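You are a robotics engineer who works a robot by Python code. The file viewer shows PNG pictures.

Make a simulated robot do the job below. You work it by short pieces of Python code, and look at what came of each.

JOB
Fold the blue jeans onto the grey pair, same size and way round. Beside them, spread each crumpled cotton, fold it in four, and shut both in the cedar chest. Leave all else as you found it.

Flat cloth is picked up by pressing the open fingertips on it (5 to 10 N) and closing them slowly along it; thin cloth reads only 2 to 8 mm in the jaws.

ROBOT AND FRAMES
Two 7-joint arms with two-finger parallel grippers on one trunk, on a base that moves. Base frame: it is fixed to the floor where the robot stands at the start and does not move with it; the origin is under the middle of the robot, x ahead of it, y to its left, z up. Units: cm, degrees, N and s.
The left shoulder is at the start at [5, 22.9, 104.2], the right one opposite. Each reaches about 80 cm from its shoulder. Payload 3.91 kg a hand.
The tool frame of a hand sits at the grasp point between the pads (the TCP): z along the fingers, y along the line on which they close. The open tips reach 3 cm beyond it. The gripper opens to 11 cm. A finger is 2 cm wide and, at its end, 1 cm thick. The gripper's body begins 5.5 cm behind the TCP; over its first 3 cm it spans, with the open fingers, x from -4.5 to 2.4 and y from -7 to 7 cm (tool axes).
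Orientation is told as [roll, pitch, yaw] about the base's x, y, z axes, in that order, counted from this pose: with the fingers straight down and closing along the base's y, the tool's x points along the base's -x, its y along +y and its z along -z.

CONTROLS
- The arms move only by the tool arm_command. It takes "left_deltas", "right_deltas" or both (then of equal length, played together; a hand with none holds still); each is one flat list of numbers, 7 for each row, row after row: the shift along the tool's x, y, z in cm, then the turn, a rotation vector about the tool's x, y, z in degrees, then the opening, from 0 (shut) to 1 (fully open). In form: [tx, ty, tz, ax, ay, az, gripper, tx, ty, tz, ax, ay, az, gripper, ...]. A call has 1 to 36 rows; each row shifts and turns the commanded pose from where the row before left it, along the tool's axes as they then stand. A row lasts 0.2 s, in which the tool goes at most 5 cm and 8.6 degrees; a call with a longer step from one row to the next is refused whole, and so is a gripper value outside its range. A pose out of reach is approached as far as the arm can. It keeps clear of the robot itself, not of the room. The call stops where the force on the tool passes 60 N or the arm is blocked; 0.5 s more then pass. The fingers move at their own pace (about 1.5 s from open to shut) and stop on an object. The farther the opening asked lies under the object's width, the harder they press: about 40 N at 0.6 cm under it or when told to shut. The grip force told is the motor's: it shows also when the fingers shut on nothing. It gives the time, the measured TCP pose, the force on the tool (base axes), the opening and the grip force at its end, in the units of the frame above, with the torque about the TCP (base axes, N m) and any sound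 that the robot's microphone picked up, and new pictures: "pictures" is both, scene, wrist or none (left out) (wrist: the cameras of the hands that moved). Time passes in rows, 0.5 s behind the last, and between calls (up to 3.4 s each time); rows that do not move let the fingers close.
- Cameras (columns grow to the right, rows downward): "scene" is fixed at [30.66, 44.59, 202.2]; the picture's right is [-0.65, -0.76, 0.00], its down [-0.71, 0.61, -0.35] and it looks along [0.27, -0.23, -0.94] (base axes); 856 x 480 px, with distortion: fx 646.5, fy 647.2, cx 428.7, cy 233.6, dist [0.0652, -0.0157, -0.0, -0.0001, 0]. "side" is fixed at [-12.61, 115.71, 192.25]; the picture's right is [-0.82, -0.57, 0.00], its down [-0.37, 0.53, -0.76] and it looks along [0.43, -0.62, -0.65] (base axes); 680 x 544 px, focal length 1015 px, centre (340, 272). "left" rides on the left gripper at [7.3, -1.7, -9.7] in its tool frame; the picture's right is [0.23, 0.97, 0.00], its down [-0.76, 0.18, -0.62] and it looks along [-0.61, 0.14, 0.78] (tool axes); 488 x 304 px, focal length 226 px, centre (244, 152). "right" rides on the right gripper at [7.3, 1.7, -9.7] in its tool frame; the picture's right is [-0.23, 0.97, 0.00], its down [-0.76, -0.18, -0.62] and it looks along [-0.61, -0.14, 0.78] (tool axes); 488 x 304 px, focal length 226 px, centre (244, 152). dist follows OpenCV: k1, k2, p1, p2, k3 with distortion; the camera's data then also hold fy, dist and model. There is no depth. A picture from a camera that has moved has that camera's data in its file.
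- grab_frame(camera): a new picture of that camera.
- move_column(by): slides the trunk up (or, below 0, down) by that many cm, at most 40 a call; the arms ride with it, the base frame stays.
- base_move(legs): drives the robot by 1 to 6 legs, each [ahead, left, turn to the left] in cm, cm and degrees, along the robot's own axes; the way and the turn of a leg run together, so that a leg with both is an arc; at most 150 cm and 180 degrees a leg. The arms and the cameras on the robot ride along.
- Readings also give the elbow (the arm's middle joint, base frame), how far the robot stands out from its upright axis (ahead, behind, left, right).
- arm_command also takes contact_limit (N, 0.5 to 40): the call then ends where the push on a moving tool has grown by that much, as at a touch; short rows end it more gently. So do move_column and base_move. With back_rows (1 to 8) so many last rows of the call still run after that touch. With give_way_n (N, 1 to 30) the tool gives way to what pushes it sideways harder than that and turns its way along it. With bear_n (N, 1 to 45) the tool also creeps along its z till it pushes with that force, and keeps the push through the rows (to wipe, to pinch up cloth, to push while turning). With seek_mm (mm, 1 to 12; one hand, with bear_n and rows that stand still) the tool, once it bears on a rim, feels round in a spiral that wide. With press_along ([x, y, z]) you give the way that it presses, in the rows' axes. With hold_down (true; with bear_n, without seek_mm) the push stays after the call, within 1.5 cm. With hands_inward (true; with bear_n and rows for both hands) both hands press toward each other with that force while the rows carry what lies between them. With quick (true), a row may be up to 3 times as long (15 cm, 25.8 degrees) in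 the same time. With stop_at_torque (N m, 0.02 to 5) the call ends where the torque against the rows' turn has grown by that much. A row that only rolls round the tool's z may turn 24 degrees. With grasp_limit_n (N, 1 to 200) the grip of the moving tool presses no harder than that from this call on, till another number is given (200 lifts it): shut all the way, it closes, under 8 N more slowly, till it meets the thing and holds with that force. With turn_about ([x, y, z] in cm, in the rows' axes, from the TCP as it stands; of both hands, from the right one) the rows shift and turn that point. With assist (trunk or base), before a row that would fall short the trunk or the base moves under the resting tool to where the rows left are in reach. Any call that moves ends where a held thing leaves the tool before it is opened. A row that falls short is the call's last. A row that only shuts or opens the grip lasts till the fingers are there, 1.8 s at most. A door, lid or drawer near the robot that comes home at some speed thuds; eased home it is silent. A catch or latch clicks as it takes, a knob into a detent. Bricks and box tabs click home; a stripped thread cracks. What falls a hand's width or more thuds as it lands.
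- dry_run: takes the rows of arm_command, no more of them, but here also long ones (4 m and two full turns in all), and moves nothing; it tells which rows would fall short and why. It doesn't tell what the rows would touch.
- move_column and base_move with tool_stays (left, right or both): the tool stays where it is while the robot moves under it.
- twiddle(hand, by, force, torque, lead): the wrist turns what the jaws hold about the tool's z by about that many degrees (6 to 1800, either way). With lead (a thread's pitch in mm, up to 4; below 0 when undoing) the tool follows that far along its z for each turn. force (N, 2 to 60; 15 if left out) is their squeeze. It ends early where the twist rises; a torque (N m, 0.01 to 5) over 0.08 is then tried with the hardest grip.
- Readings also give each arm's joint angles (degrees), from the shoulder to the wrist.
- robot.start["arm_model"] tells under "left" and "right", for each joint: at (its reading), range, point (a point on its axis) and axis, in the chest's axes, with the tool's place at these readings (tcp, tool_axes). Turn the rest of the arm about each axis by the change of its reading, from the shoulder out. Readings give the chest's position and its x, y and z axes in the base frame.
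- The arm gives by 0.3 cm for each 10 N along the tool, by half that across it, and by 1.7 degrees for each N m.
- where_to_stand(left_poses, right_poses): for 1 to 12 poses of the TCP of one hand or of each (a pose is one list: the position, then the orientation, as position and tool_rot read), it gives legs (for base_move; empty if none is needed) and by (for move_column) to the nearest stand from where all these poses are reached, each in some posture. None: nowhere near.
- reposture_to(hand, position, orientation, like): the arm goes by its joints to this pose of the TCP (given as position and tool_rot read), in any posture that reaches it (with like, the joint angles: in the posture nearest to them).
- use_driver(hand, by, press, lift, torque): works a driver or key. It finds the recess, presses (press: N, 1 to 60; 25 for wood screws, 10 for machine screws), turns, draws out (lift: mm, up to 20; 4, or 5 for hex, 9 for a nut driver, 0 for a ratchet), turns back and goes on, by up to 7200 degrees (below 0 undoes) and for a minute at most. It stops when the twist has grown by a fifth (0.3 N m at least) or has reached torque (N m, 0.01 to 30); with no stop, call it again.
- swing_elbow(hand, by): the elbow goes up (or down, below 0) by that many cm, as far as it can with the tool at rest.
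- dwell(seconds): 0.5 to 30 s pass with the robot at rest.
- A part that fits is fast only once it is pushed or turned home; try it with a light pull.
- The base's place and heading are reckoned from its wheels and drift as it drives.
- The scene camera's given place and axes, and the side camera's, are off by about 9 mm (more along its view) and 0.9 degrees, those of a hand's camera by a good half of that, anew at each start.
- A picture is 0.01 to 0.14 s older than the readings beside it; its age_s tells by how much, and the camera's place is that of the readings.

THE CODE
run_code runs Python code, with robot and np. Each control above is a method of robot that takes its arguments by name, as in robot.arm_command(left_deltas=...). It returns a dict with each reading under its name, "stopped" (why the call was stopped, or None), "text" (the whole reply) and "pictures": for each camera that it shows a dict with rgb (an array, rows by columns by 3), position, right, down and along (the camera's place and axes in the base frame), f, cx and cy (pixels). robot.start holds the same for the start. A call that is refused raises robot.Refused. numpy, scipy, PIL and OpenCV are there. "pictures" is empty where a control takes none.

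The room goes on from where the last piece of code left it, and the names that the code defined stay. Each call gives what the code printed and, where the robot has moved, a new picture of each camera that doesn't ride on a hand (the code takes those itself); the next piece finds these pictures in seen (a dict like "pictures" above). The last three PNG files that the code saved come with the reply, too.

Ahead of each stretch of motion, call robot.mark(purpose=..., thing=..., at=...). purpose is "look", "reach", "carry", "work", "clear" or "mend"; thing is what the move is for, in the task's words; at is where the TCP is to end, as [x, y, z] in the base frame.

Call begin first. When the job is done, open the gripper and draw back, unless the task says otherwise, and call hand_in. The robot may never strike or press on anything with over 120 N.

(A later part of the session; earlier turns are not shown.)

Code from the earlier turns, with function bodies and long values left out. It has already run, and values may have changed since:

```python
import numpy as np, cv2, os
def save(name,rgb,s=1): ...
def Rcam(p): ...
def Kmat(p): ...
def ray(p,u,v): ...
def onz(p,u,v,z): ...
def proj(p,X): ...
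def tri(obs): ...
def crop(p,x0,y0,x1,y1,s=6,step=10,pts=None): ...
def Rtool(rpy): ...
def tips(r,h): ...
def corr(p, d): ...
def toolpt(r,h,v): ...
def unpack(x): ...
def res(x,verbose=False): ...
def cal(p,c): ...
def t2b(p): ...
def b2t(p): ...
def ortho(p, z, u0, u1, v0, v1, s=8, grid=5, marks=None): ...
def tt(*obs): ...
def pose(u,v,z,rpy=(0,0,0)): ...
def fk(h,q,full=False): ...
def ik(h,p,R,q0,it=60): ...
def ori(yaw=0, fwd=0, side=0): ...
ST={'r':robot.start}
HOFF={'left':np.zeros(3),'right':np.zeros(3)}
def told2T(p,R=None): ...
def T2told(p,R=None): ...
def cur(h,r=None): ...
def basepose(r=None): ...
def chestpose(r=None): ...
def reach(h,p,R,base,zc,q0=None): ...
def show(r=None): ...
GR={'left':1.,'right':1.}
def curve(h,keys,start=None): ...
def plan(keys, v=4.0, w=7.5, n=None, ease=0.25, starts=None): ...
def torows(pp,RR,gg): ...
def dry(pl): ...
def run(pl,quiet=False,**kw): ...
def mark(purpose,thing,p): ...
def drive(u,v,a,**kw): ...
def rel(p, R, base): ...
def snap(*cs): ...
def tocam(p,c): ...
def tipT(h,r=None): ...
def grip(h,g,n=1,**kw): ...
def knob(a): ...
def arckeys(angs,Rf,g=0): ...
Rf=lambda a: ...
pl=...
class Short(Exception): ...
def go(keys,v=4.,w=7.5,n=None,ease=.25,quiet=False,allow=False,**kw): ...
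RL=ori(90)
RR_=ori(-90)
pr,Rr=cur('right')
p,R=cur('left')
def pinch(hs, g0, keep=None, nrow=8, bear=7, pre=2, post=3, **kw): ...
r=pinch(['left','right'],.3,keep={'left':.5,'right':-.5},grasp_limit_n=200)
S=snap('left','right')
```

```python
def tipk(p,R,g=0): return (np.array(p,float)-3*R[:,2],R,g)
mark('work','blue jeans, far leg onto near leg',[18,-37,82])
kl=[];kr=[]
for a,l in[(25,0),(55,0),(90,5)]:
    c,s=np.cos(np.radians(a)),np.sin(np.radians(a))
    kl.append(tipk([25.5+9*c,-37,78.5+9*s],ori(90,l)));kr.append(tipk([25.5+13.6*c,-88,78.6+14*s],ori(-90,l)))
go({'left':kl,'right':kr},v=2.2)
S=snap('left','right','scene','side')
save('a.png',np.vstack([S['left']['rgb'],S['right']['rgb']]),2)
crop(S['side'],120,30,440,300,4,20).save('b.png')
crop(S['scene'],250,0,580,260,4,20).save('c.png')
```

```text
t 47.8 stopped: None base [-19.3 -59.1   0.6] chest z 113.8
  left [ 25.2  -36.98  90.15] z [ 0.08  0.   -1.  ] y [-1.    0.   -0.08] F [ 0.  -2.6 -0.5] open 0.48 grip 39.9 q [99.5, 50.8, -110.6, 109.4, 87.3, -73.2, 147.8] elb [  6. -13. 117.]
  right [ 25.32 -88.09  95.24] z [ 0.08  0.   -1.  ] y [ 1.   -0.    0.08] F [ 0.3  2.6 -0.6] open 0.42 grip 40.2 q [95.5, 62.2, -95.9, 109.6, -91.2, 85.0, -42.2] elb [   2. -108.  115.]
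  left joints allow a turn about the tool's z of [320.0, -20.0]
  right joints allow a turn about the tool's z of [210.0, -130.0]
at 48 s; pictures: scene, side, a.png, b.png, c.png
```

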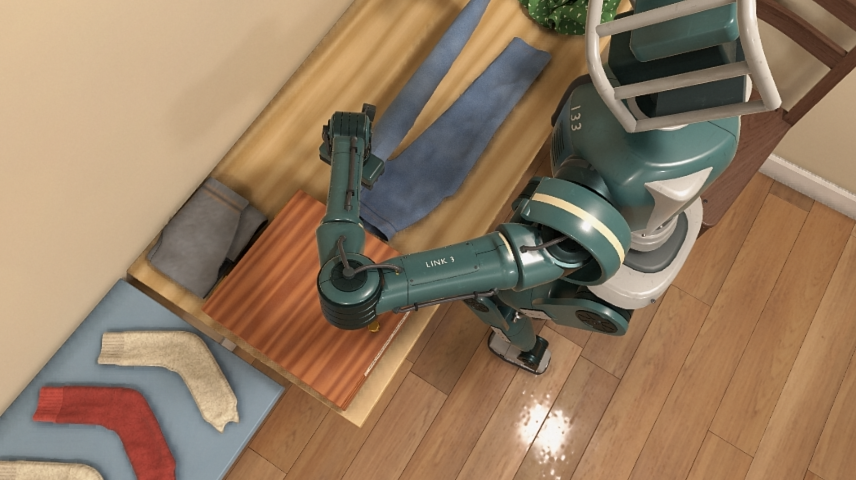

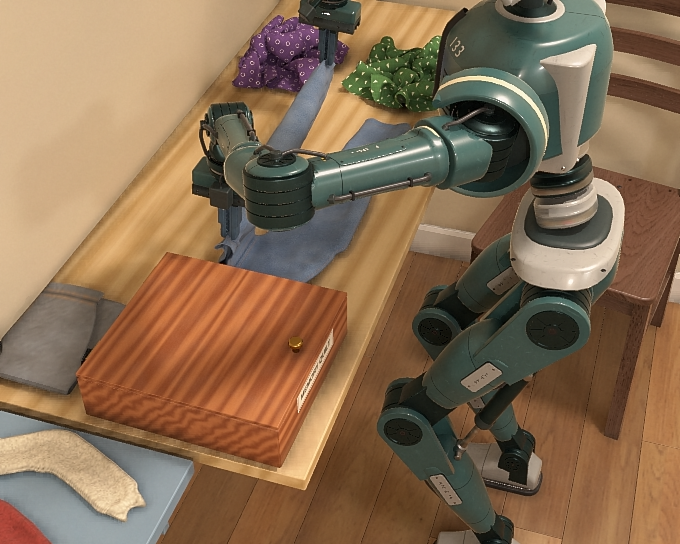

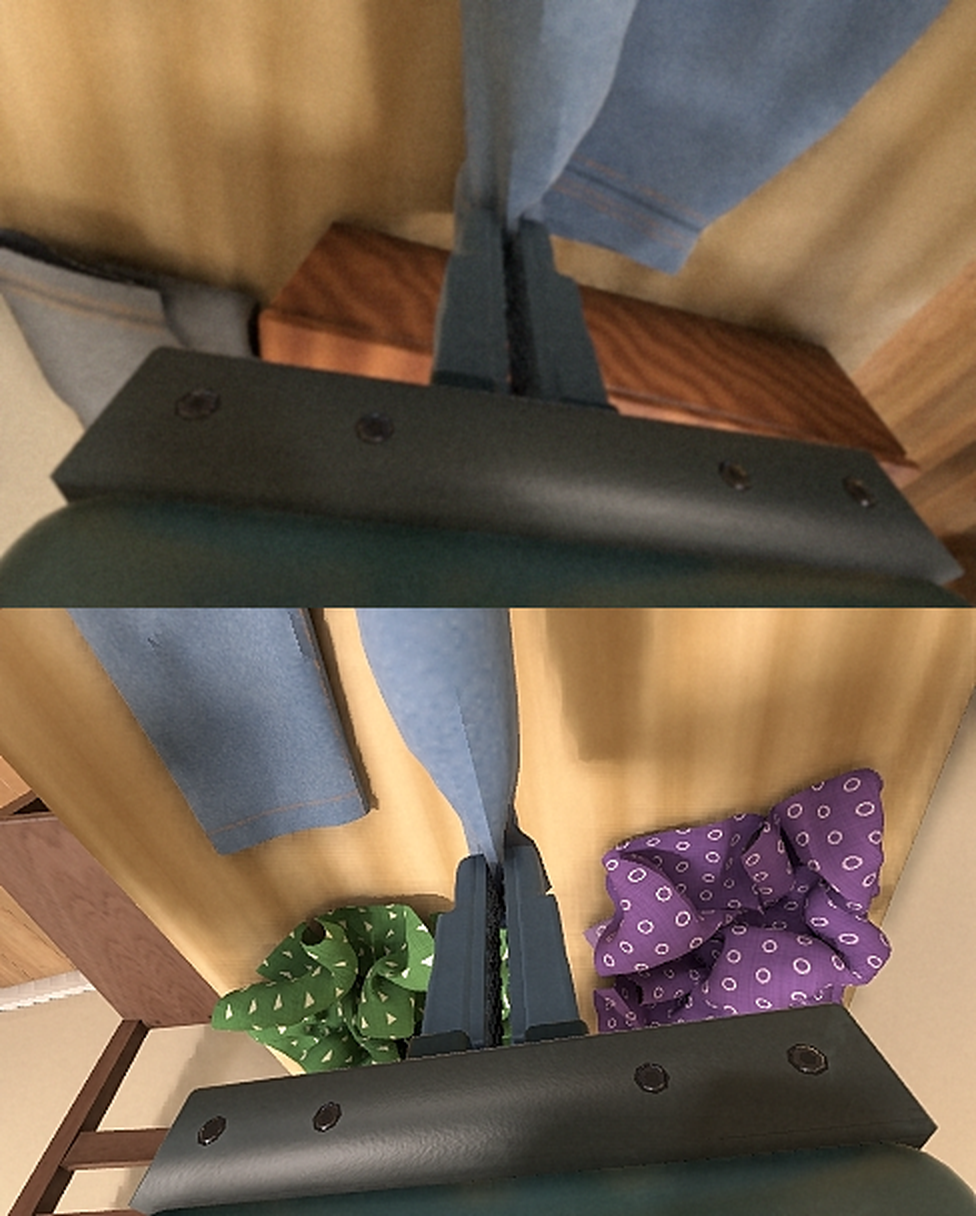

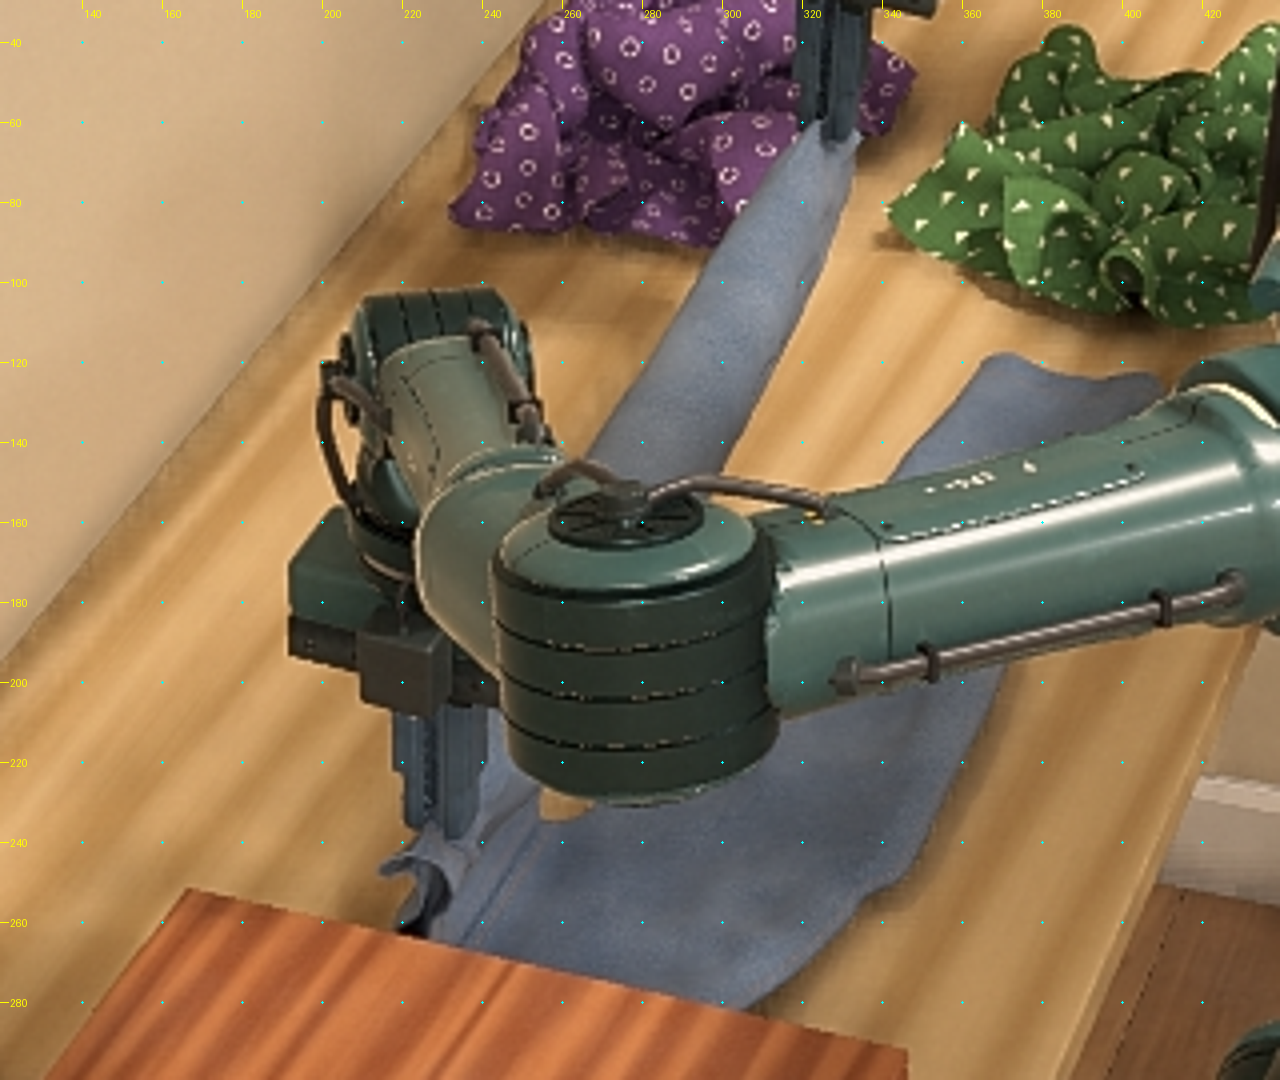

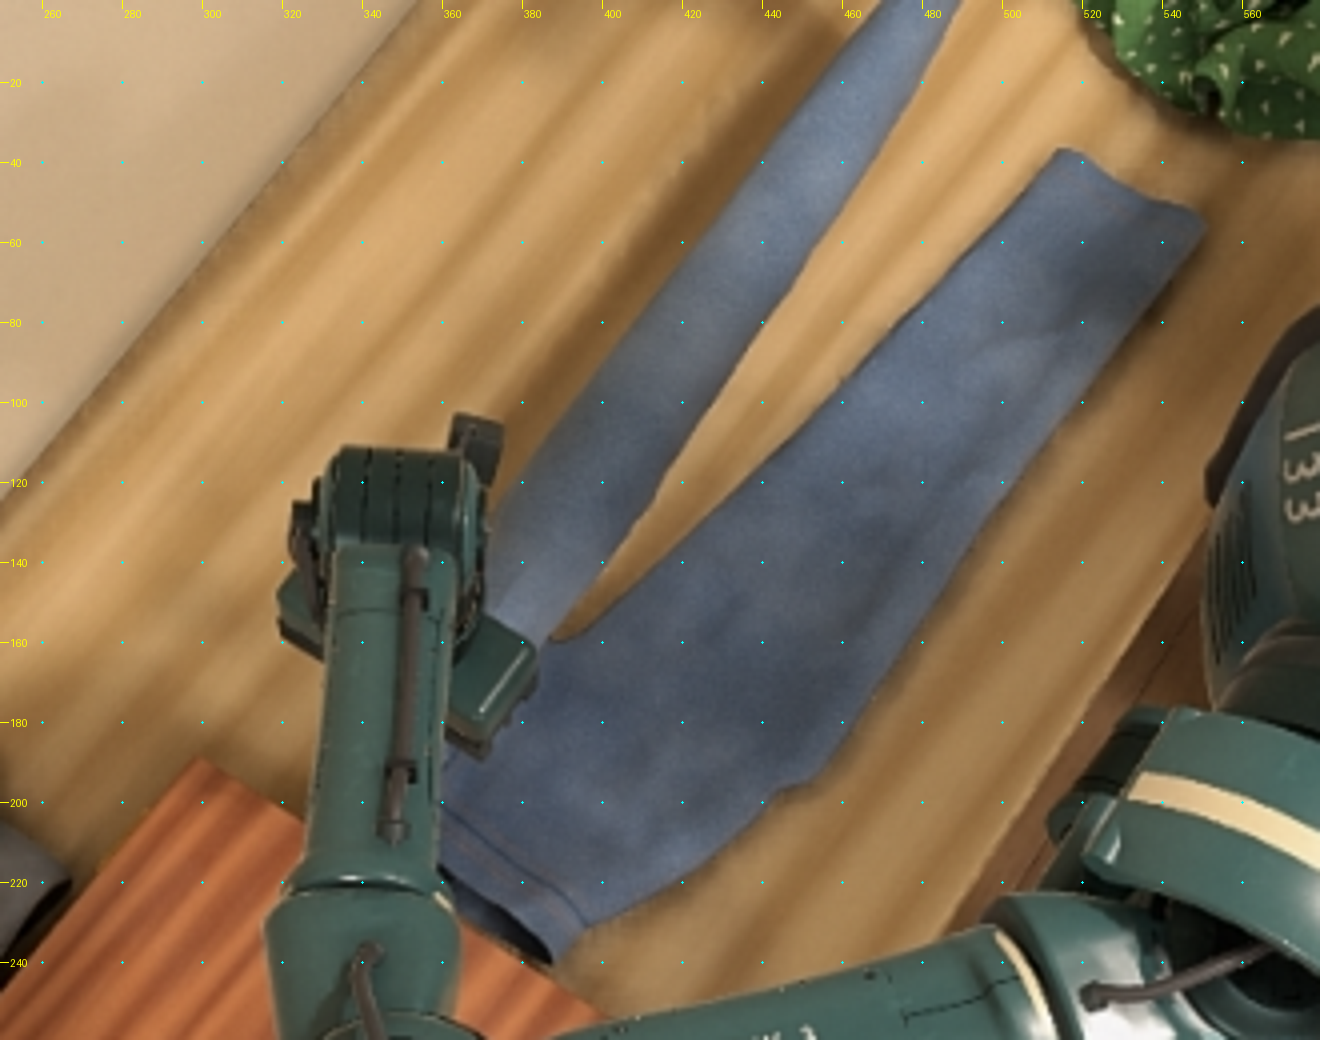

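```python
kl=[tipk([21.5,-37,85.8],ori(90,14)),tipk([18.6,-37,82.8],ori(90,24)),tipk([17.3,-37,80.4],ori(90,32))]
kr=[tipk([19.8,-87.3,88],ori(-90,14)),tipk([15.5,-87.2,83.3],ori(-90,24)),tipk([12.4,-87.2,80.2],ori(-90,32))]
go({'left':kl,'right':kr},v=2.0)
S=snap('left','right','scene','side')
save('a.png',np.vstack([S['left']['rgb'],S['right']['rgb']]),2)
crop(S['side'],160,60,480,320,4,20).save('b.png')
crop(S['scene'],290,0,620,260,4,20).save('c.png')
```

```text
Traceback (most recent call last):
  File "code21", line 4, in <module>
    go({'left':kl,'right':kr},v=2.0)
    ~~^^^^^^^^^^^^^^^^^^^^^^^^^^^^^^
  File "code18", line 9, in go
    if 'every row is in reach' not in d['text'] and not allow: raise Short('NOT RUN: '+d['text'])
                                                               ^^^^^^^^^^^^^^^^^^^^^^^^^^^^^^^^^^
Short: NOT RUN: right hand would fall short: row 11, 12 (row 11: joint 4 at its end (1 is at the shoulder); short by 1.2 cm and 2.0 degrees; the last pose is in reach with the trunk moved by 5.0 cm; with assist the robot looks for a place from which the rows are in reach)
at 48 s; pictures: scene, side
```

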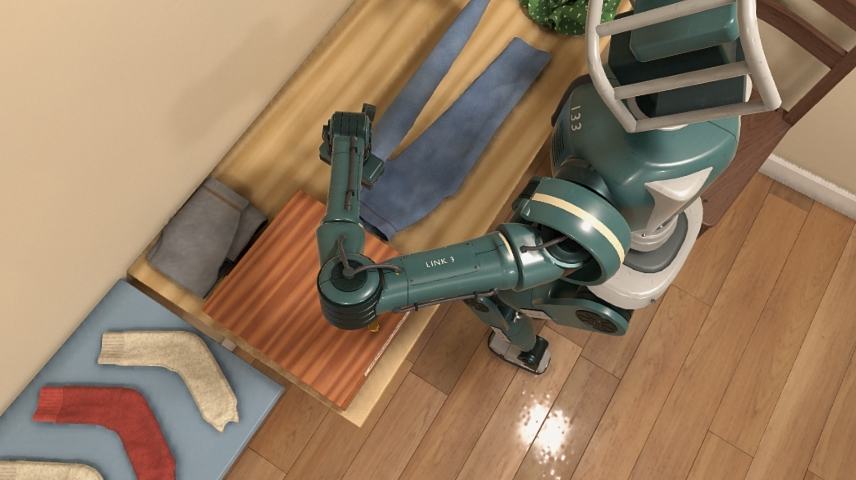

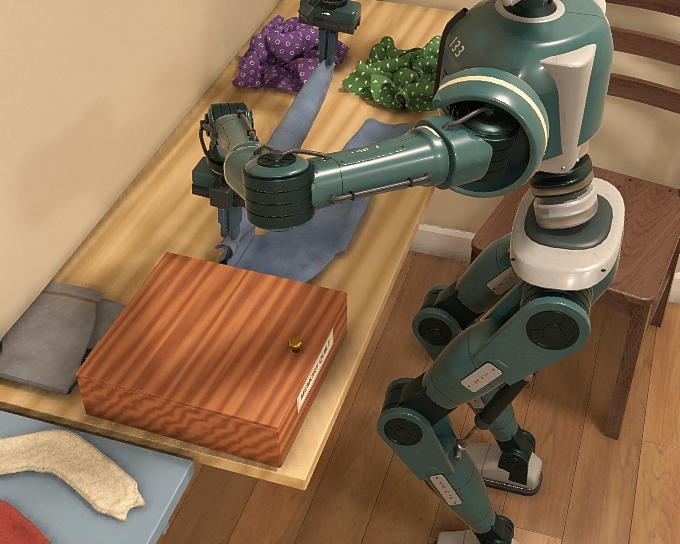

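```python
kr=[tipk([19.8,-87.3,88],ori(-90,10,5)),tipk([15.5,-87.2,83.3],ori(-90,19,10)),tipk([12.4,-87.2,80.2],ori(-90,27,14))]
go({'left':kl,'right':kr},v=2.0)
S=snap('left','right','scene','side')
save('a.png',np.vstack([S['left']['rgb'],S['right']['rgb']]),2)
crop(S['side'],160,60,480,320,4,20).save('b.png')
crop(S['scene'],290,0,620,260,4,20).save('c.png')
```

```text
t 51.3 stopped: None base [-19.3 -59.1   0.6] chest z 114.08
  left [ 15.75 -36.93  82.94] z [ 0.53  0.   -0.85] y [-0.85 -0.   -0.53] F [-0.  -0.1 -0.1] open 0.46 grip 39.9 q [52.3, 66.3, -88.7, 138.8, 22.4, -74.0, 172.7] elb [ -3.  -8. 105.]
  right [ 11.07 -88.05  82.71] z [ 0.44  0.24 -0.86] y [0.89 0.   0.46] F [0.2 0.4 0.1] open 0.4 grip 40.0 q [69.9, 92.4, -111.1, 139.6, -144.2, 38.3, -24.7] elb [ -14. -113.  113.]
  left joints allow a turn about the tool's z of [360.0, 0.0]
  right joints allow a turn about the tool's z of [190.0, -150.0]
at 51 s; pictures: scene, side, a.png, b.png, c.png
```

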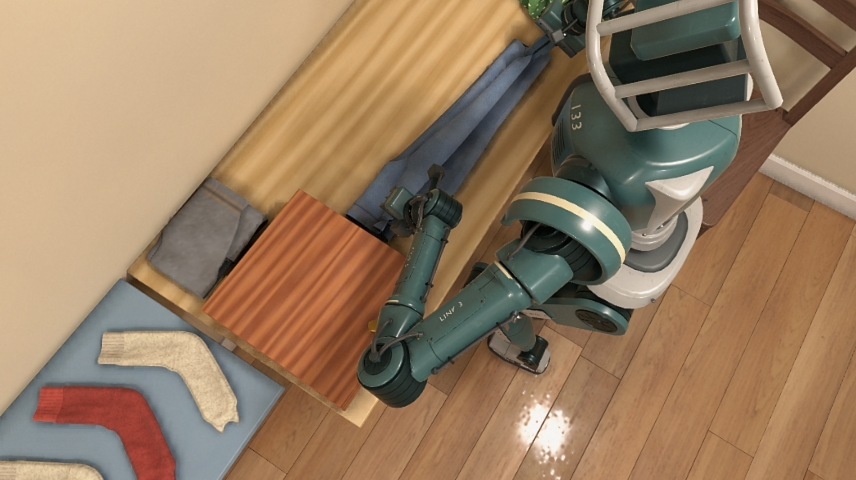

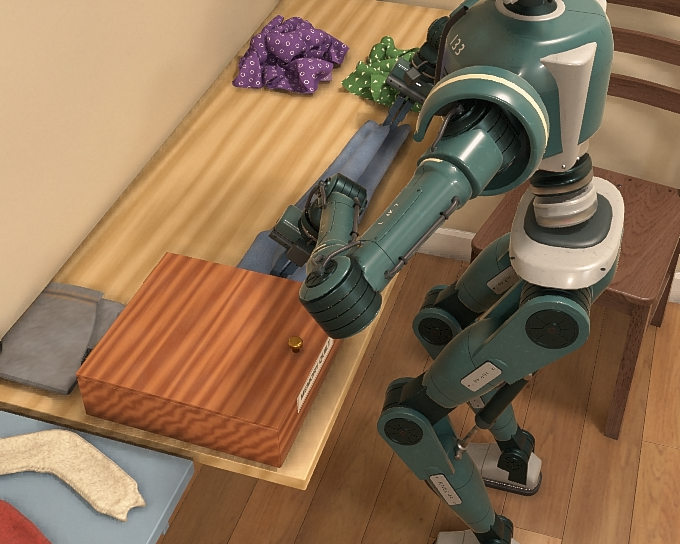

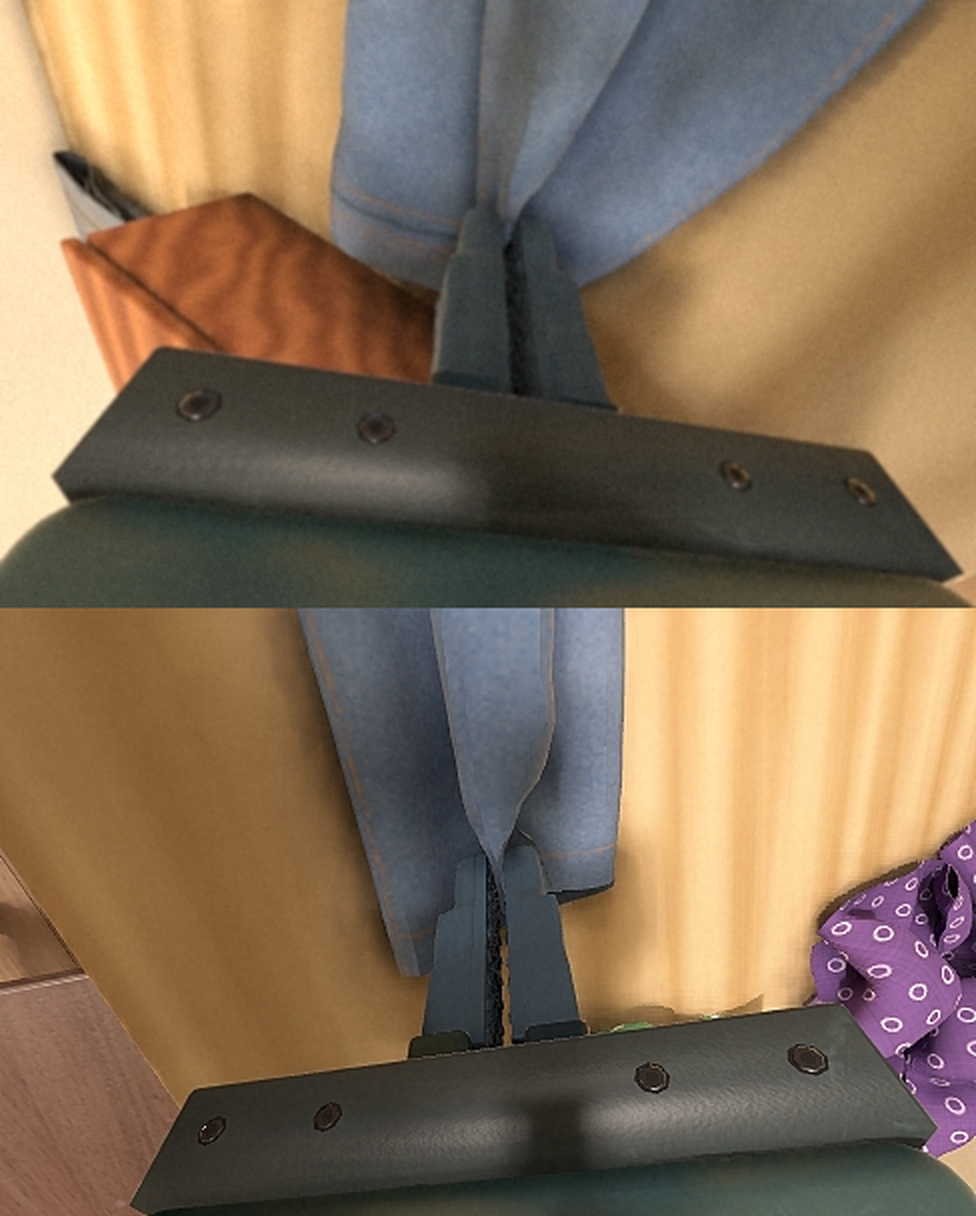

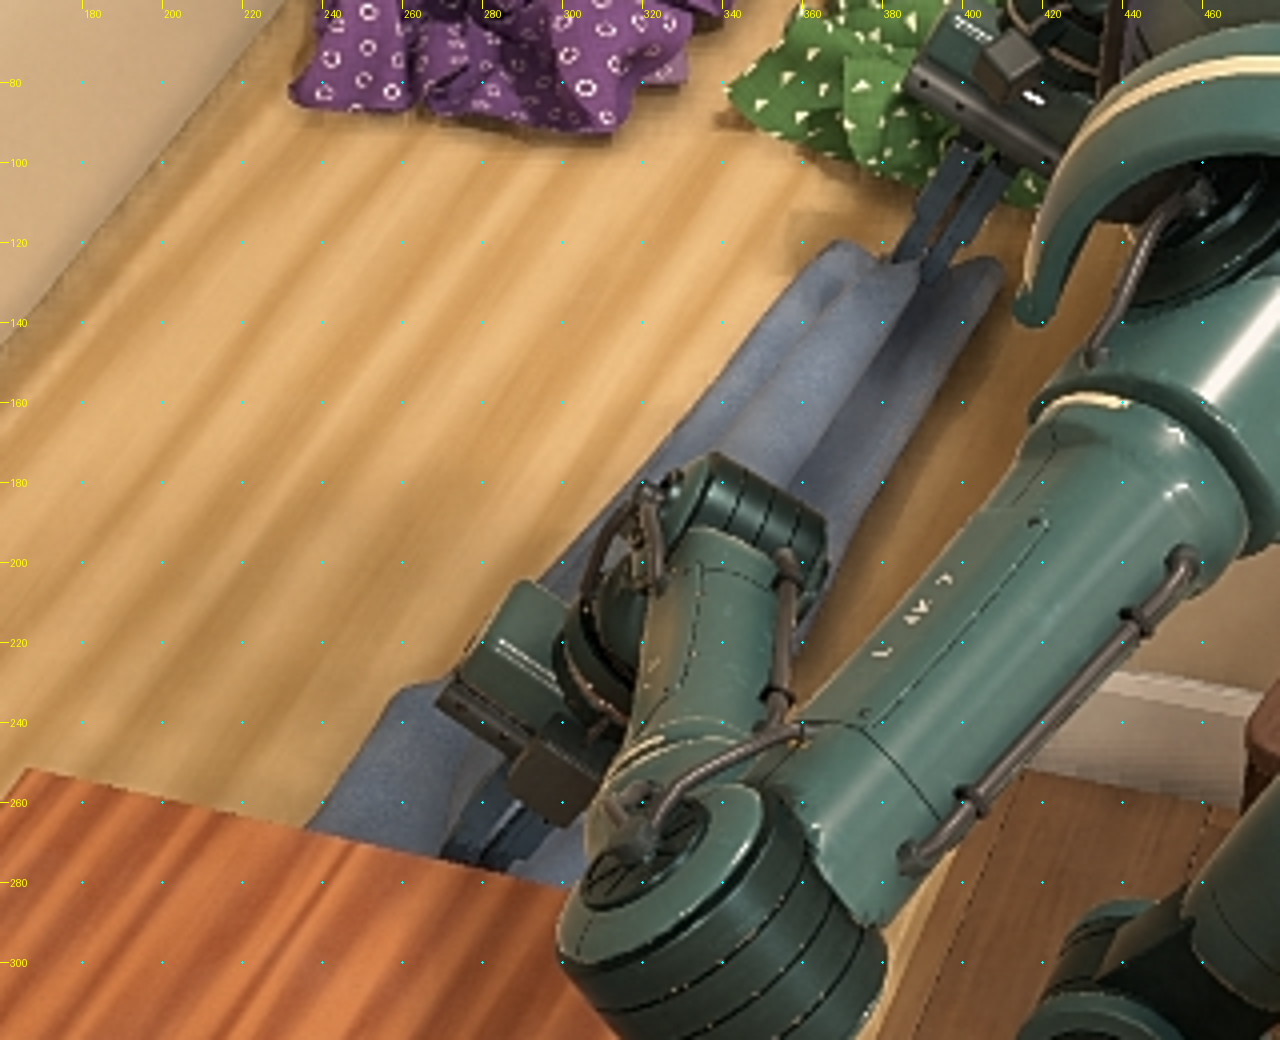

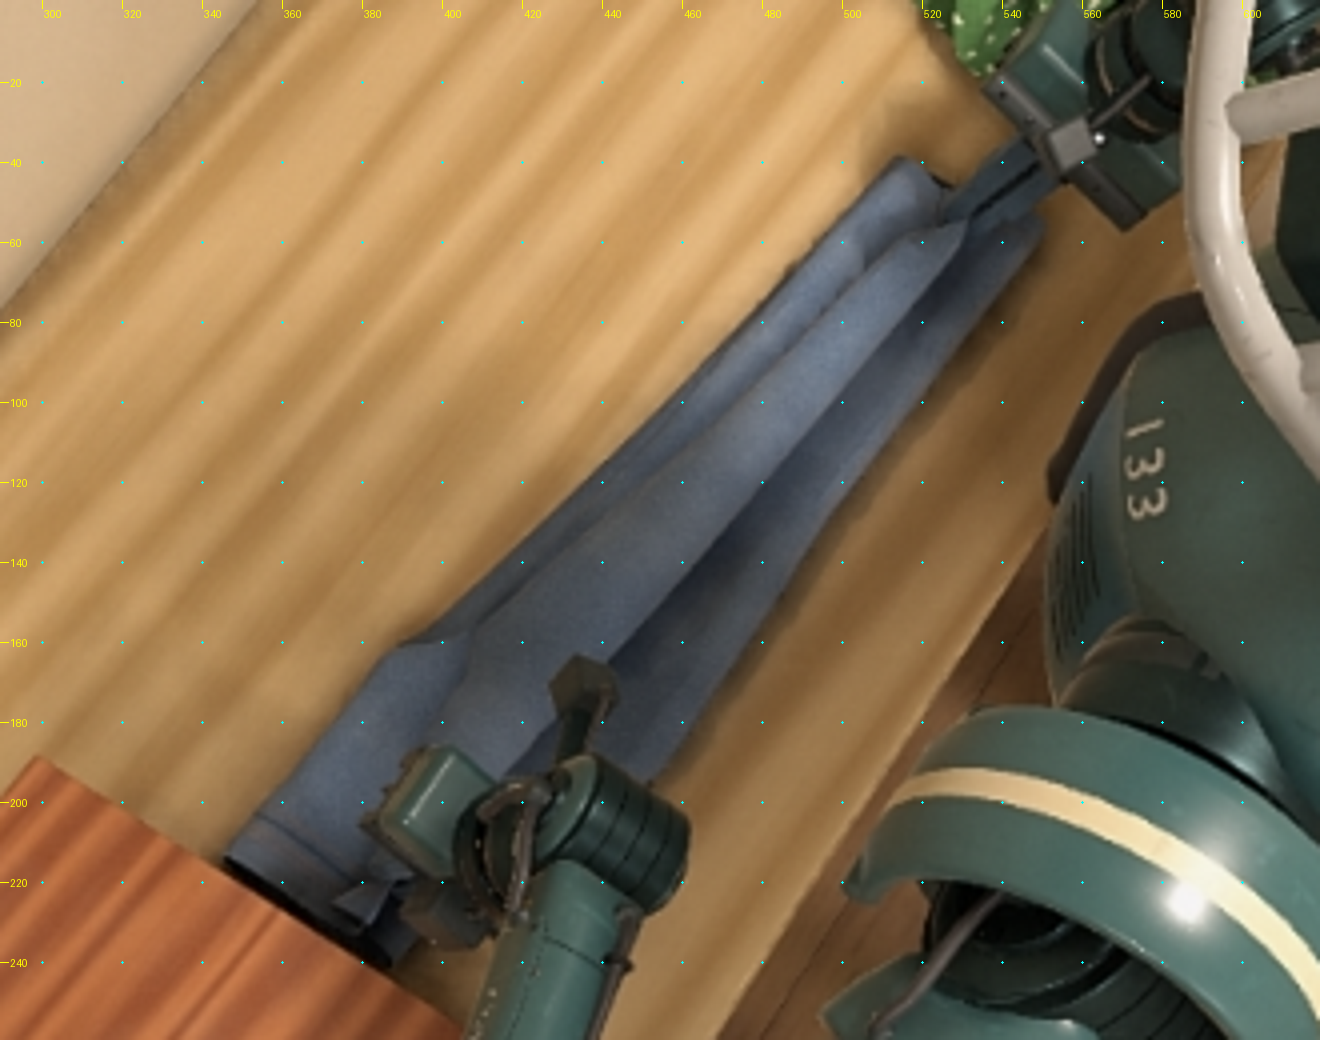

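```python
mark('clear','blue jeans',[13,-38,87])
kl=[tipk([17.4,-37,81.0],ori(90,30),.25),tipk([16.8,-37,82],ori(90,24),.4),tipk([13.5,-37.5,84],ori(90,10),.4)]
kr=[tipk([12.5,-87.2,80.8],ori(-90,25,14),.25),tipk([12.0,-87.3,81.8],ori(-90,18,12),.4),tipk([9.5,-87.8,83.5],ori(-90,3,10),.4)]
go({'left':kl,'right':kr},v=.9,w=4)
S=snap('left','right','scene','side')
save('a.png',np.vstack([S['left']['rgb'],S['right']['rgb']]),2)
crop(S['side'],160,60,480,320,4,20).save('b.png')
ortho(S['scene'],79,0,35,-100,-25,18).save('c.png')
```

```text
t 53.4 stopped: None base [-19.3 -59.1   0.6] chest z 114.08
  left [ 12.94 -37.51  86.87] z [ 0.18 -0.   -0.98] y [-0.98 -0.   -0.18] F [ 0.1  0.2 -0.2] open 4.38 grip 0.1 q [62.2, 64.7, -80.9, 138.0, 60.5, -84.7, 163.2] elb [ -1.  -9. 107.]
  right [  9.34 -88.37  86.47] z [ 0.06  0.17 -0.98] y [ 1.   -0.    0.06] F [0.3 0.  0.3] open 4.44 grip 0.1 q [77.8, 87.6, -99.7, 137.5, -103.1, 65.9, -38.9] elb [ -11. -113.  113.]
  left joints allow a turn about the tool's z of [340.0, -10.0]
  right joints allow a turn about the tool's z of [210.0, -130.0]
at 53 s; pictures: scene, side, a.png, b.png, c.png
```

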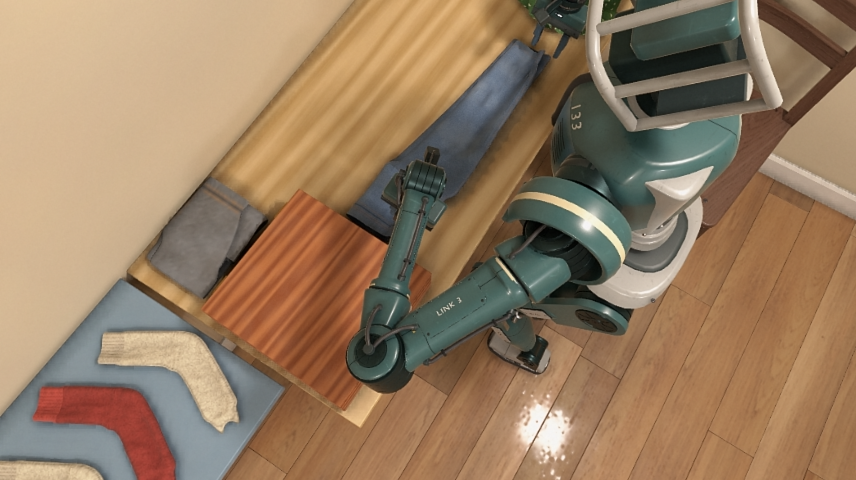

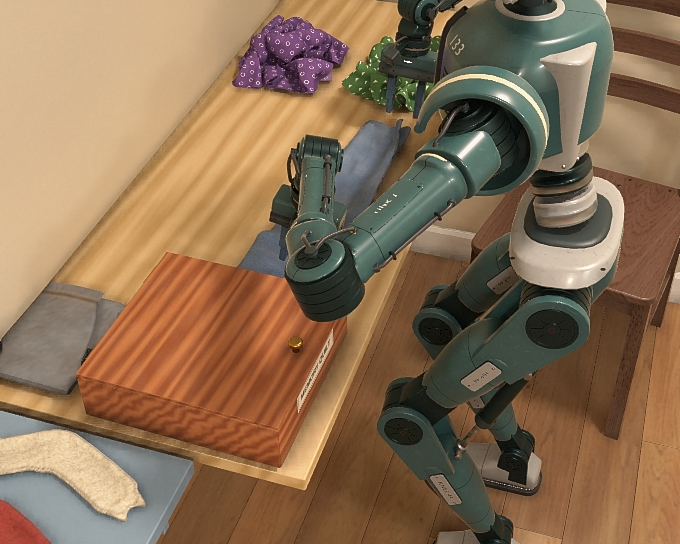

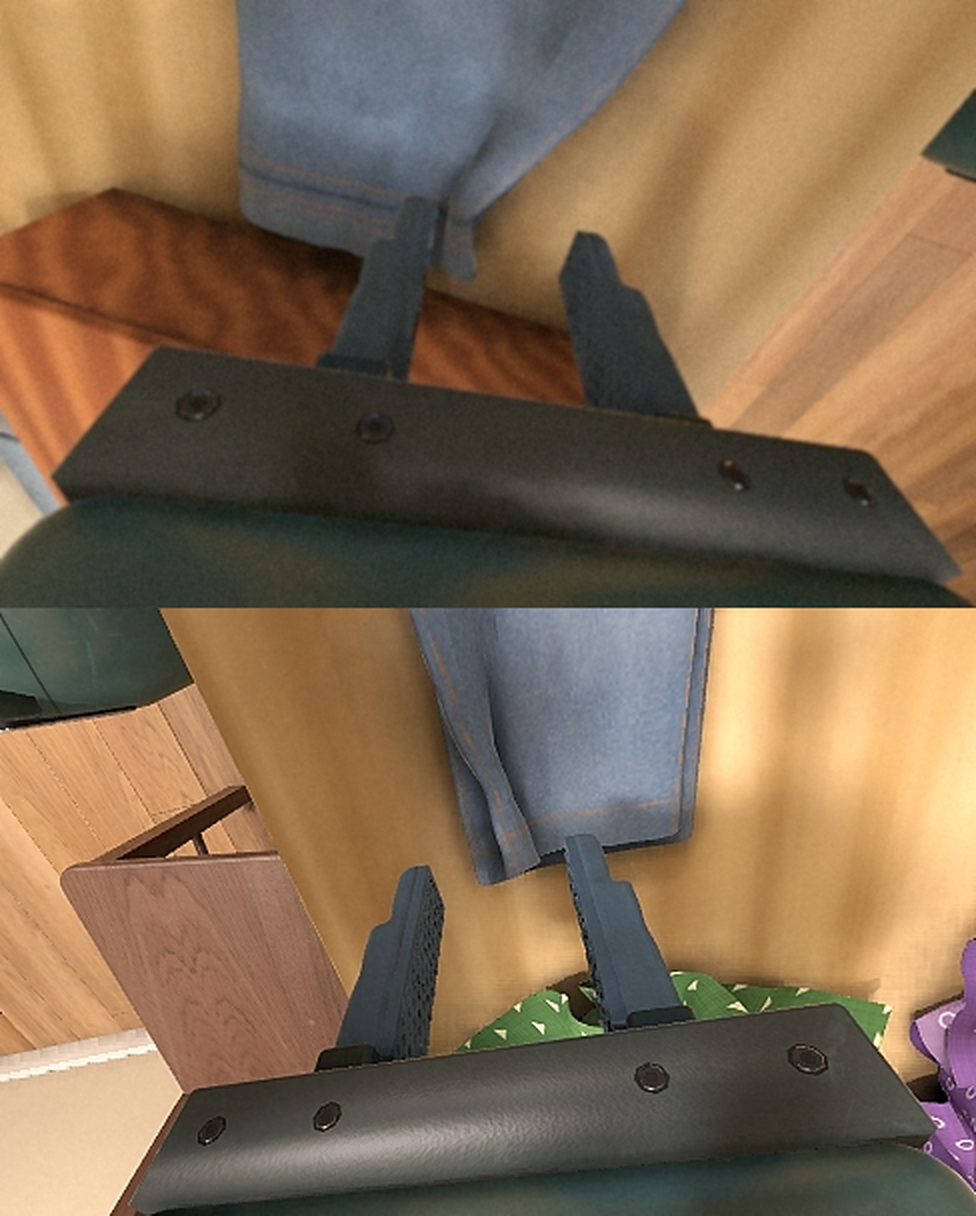

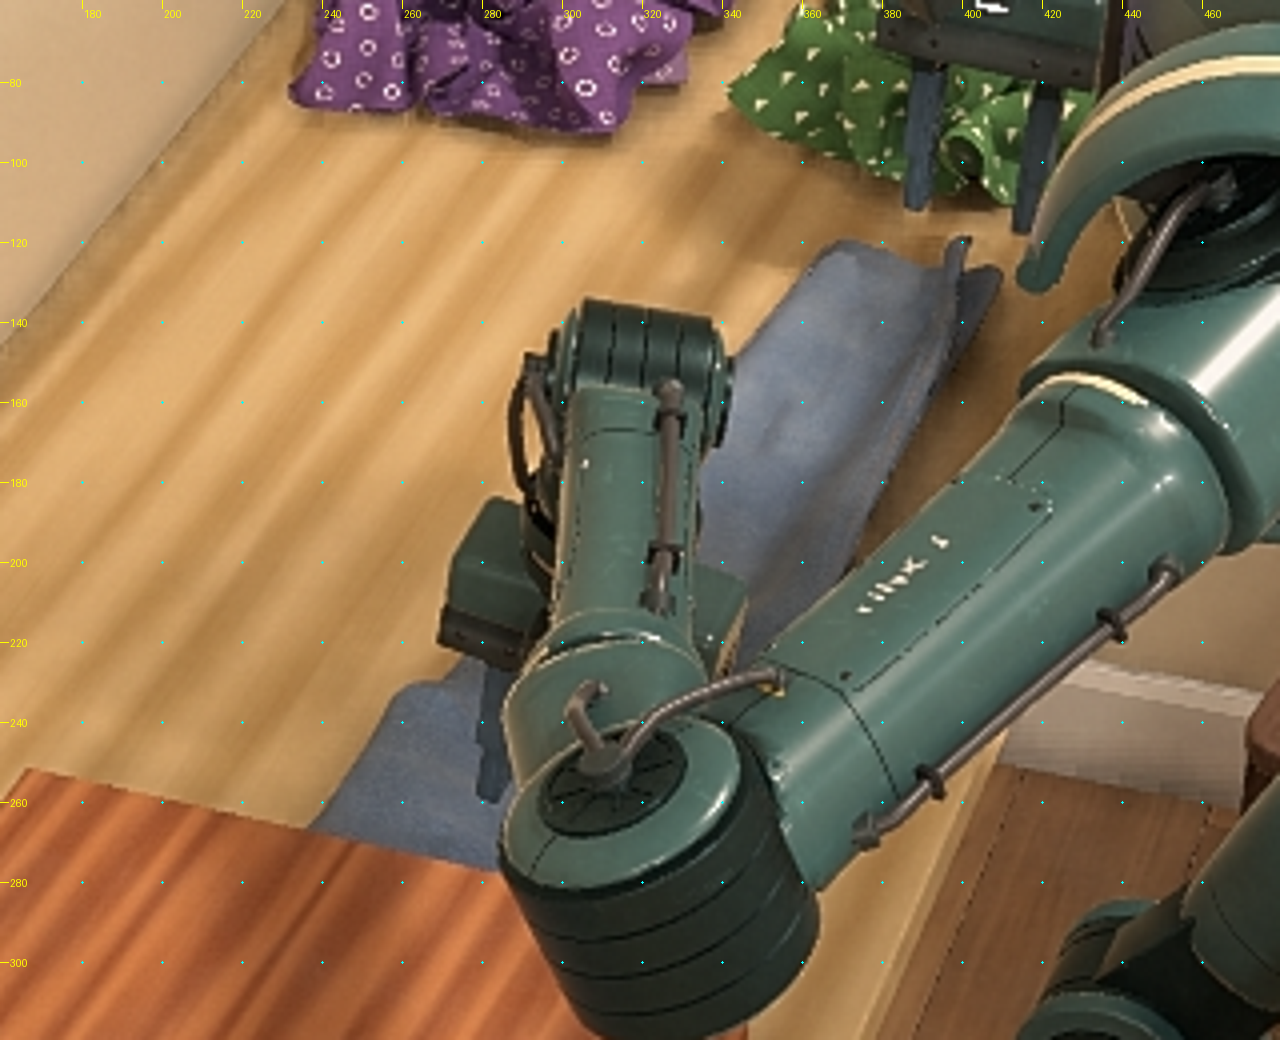

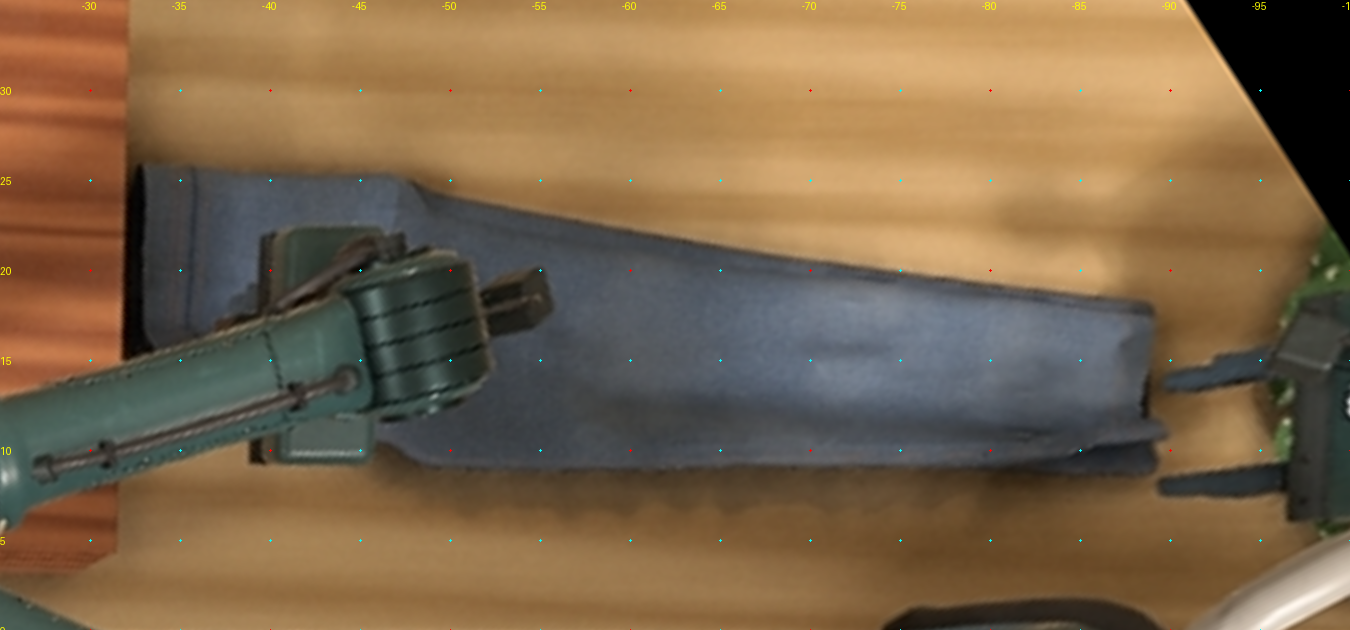

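```python
mark('reach','blue jeans, cuffs and waistband',[13.6,-85.8,84])
go({'left':[([16,-37.5,87.5],ori(50),.35),([20,-36.5,86],ori(0),.33)],'right':[([11.5,-87,87],ori(-50),.35),([13.6,-85.8,86],ori(0),.33)]},w=8)
S=snap('left','right','scene','side')
save('a.png',np.vstack([S['left']['rgb'],S['right']['rgb']]),2)
ortho(S['left'],79.3,5,35,-52,-22,25,grid=2).save('b.png')
ortho(S['right'],79,0,30,-100,-70,25,grid=2).save('c.png')
```

```text
t 57.0 stopped: None base [-19.3 -59.1   0.6] chest z 114.18
  left [ 20.06 -36.58  86.  ] z [ 0.  0. -1.] y [0.01 1.   0.  ] F [-0.1  0.1 -0.1] open 3.78 grip 0.1 q [70.2, 56.1, -84.2, 115.8, 75.3, -85.4, 59.1] elb [  3. -11. 108.]
  right [ 13.58 -85.7   85.97] z [-0. -0. -1.] y [-0.  1. -0.] F [0.2 0.  0.2] open 3.54 grip 0.0 q [81.9, 69.2, -101.4, 129.8, -104.7, 77.6, -117.3] elb [  -1. -110.  112.]
  left joints allow a turn about the tool's z of [230.0, -110.0]
  right joints allow a turn about the tool's z of [290.0, -50.0]
at 57 s; pictures: scene, side, a.png, b.png, c.png
```

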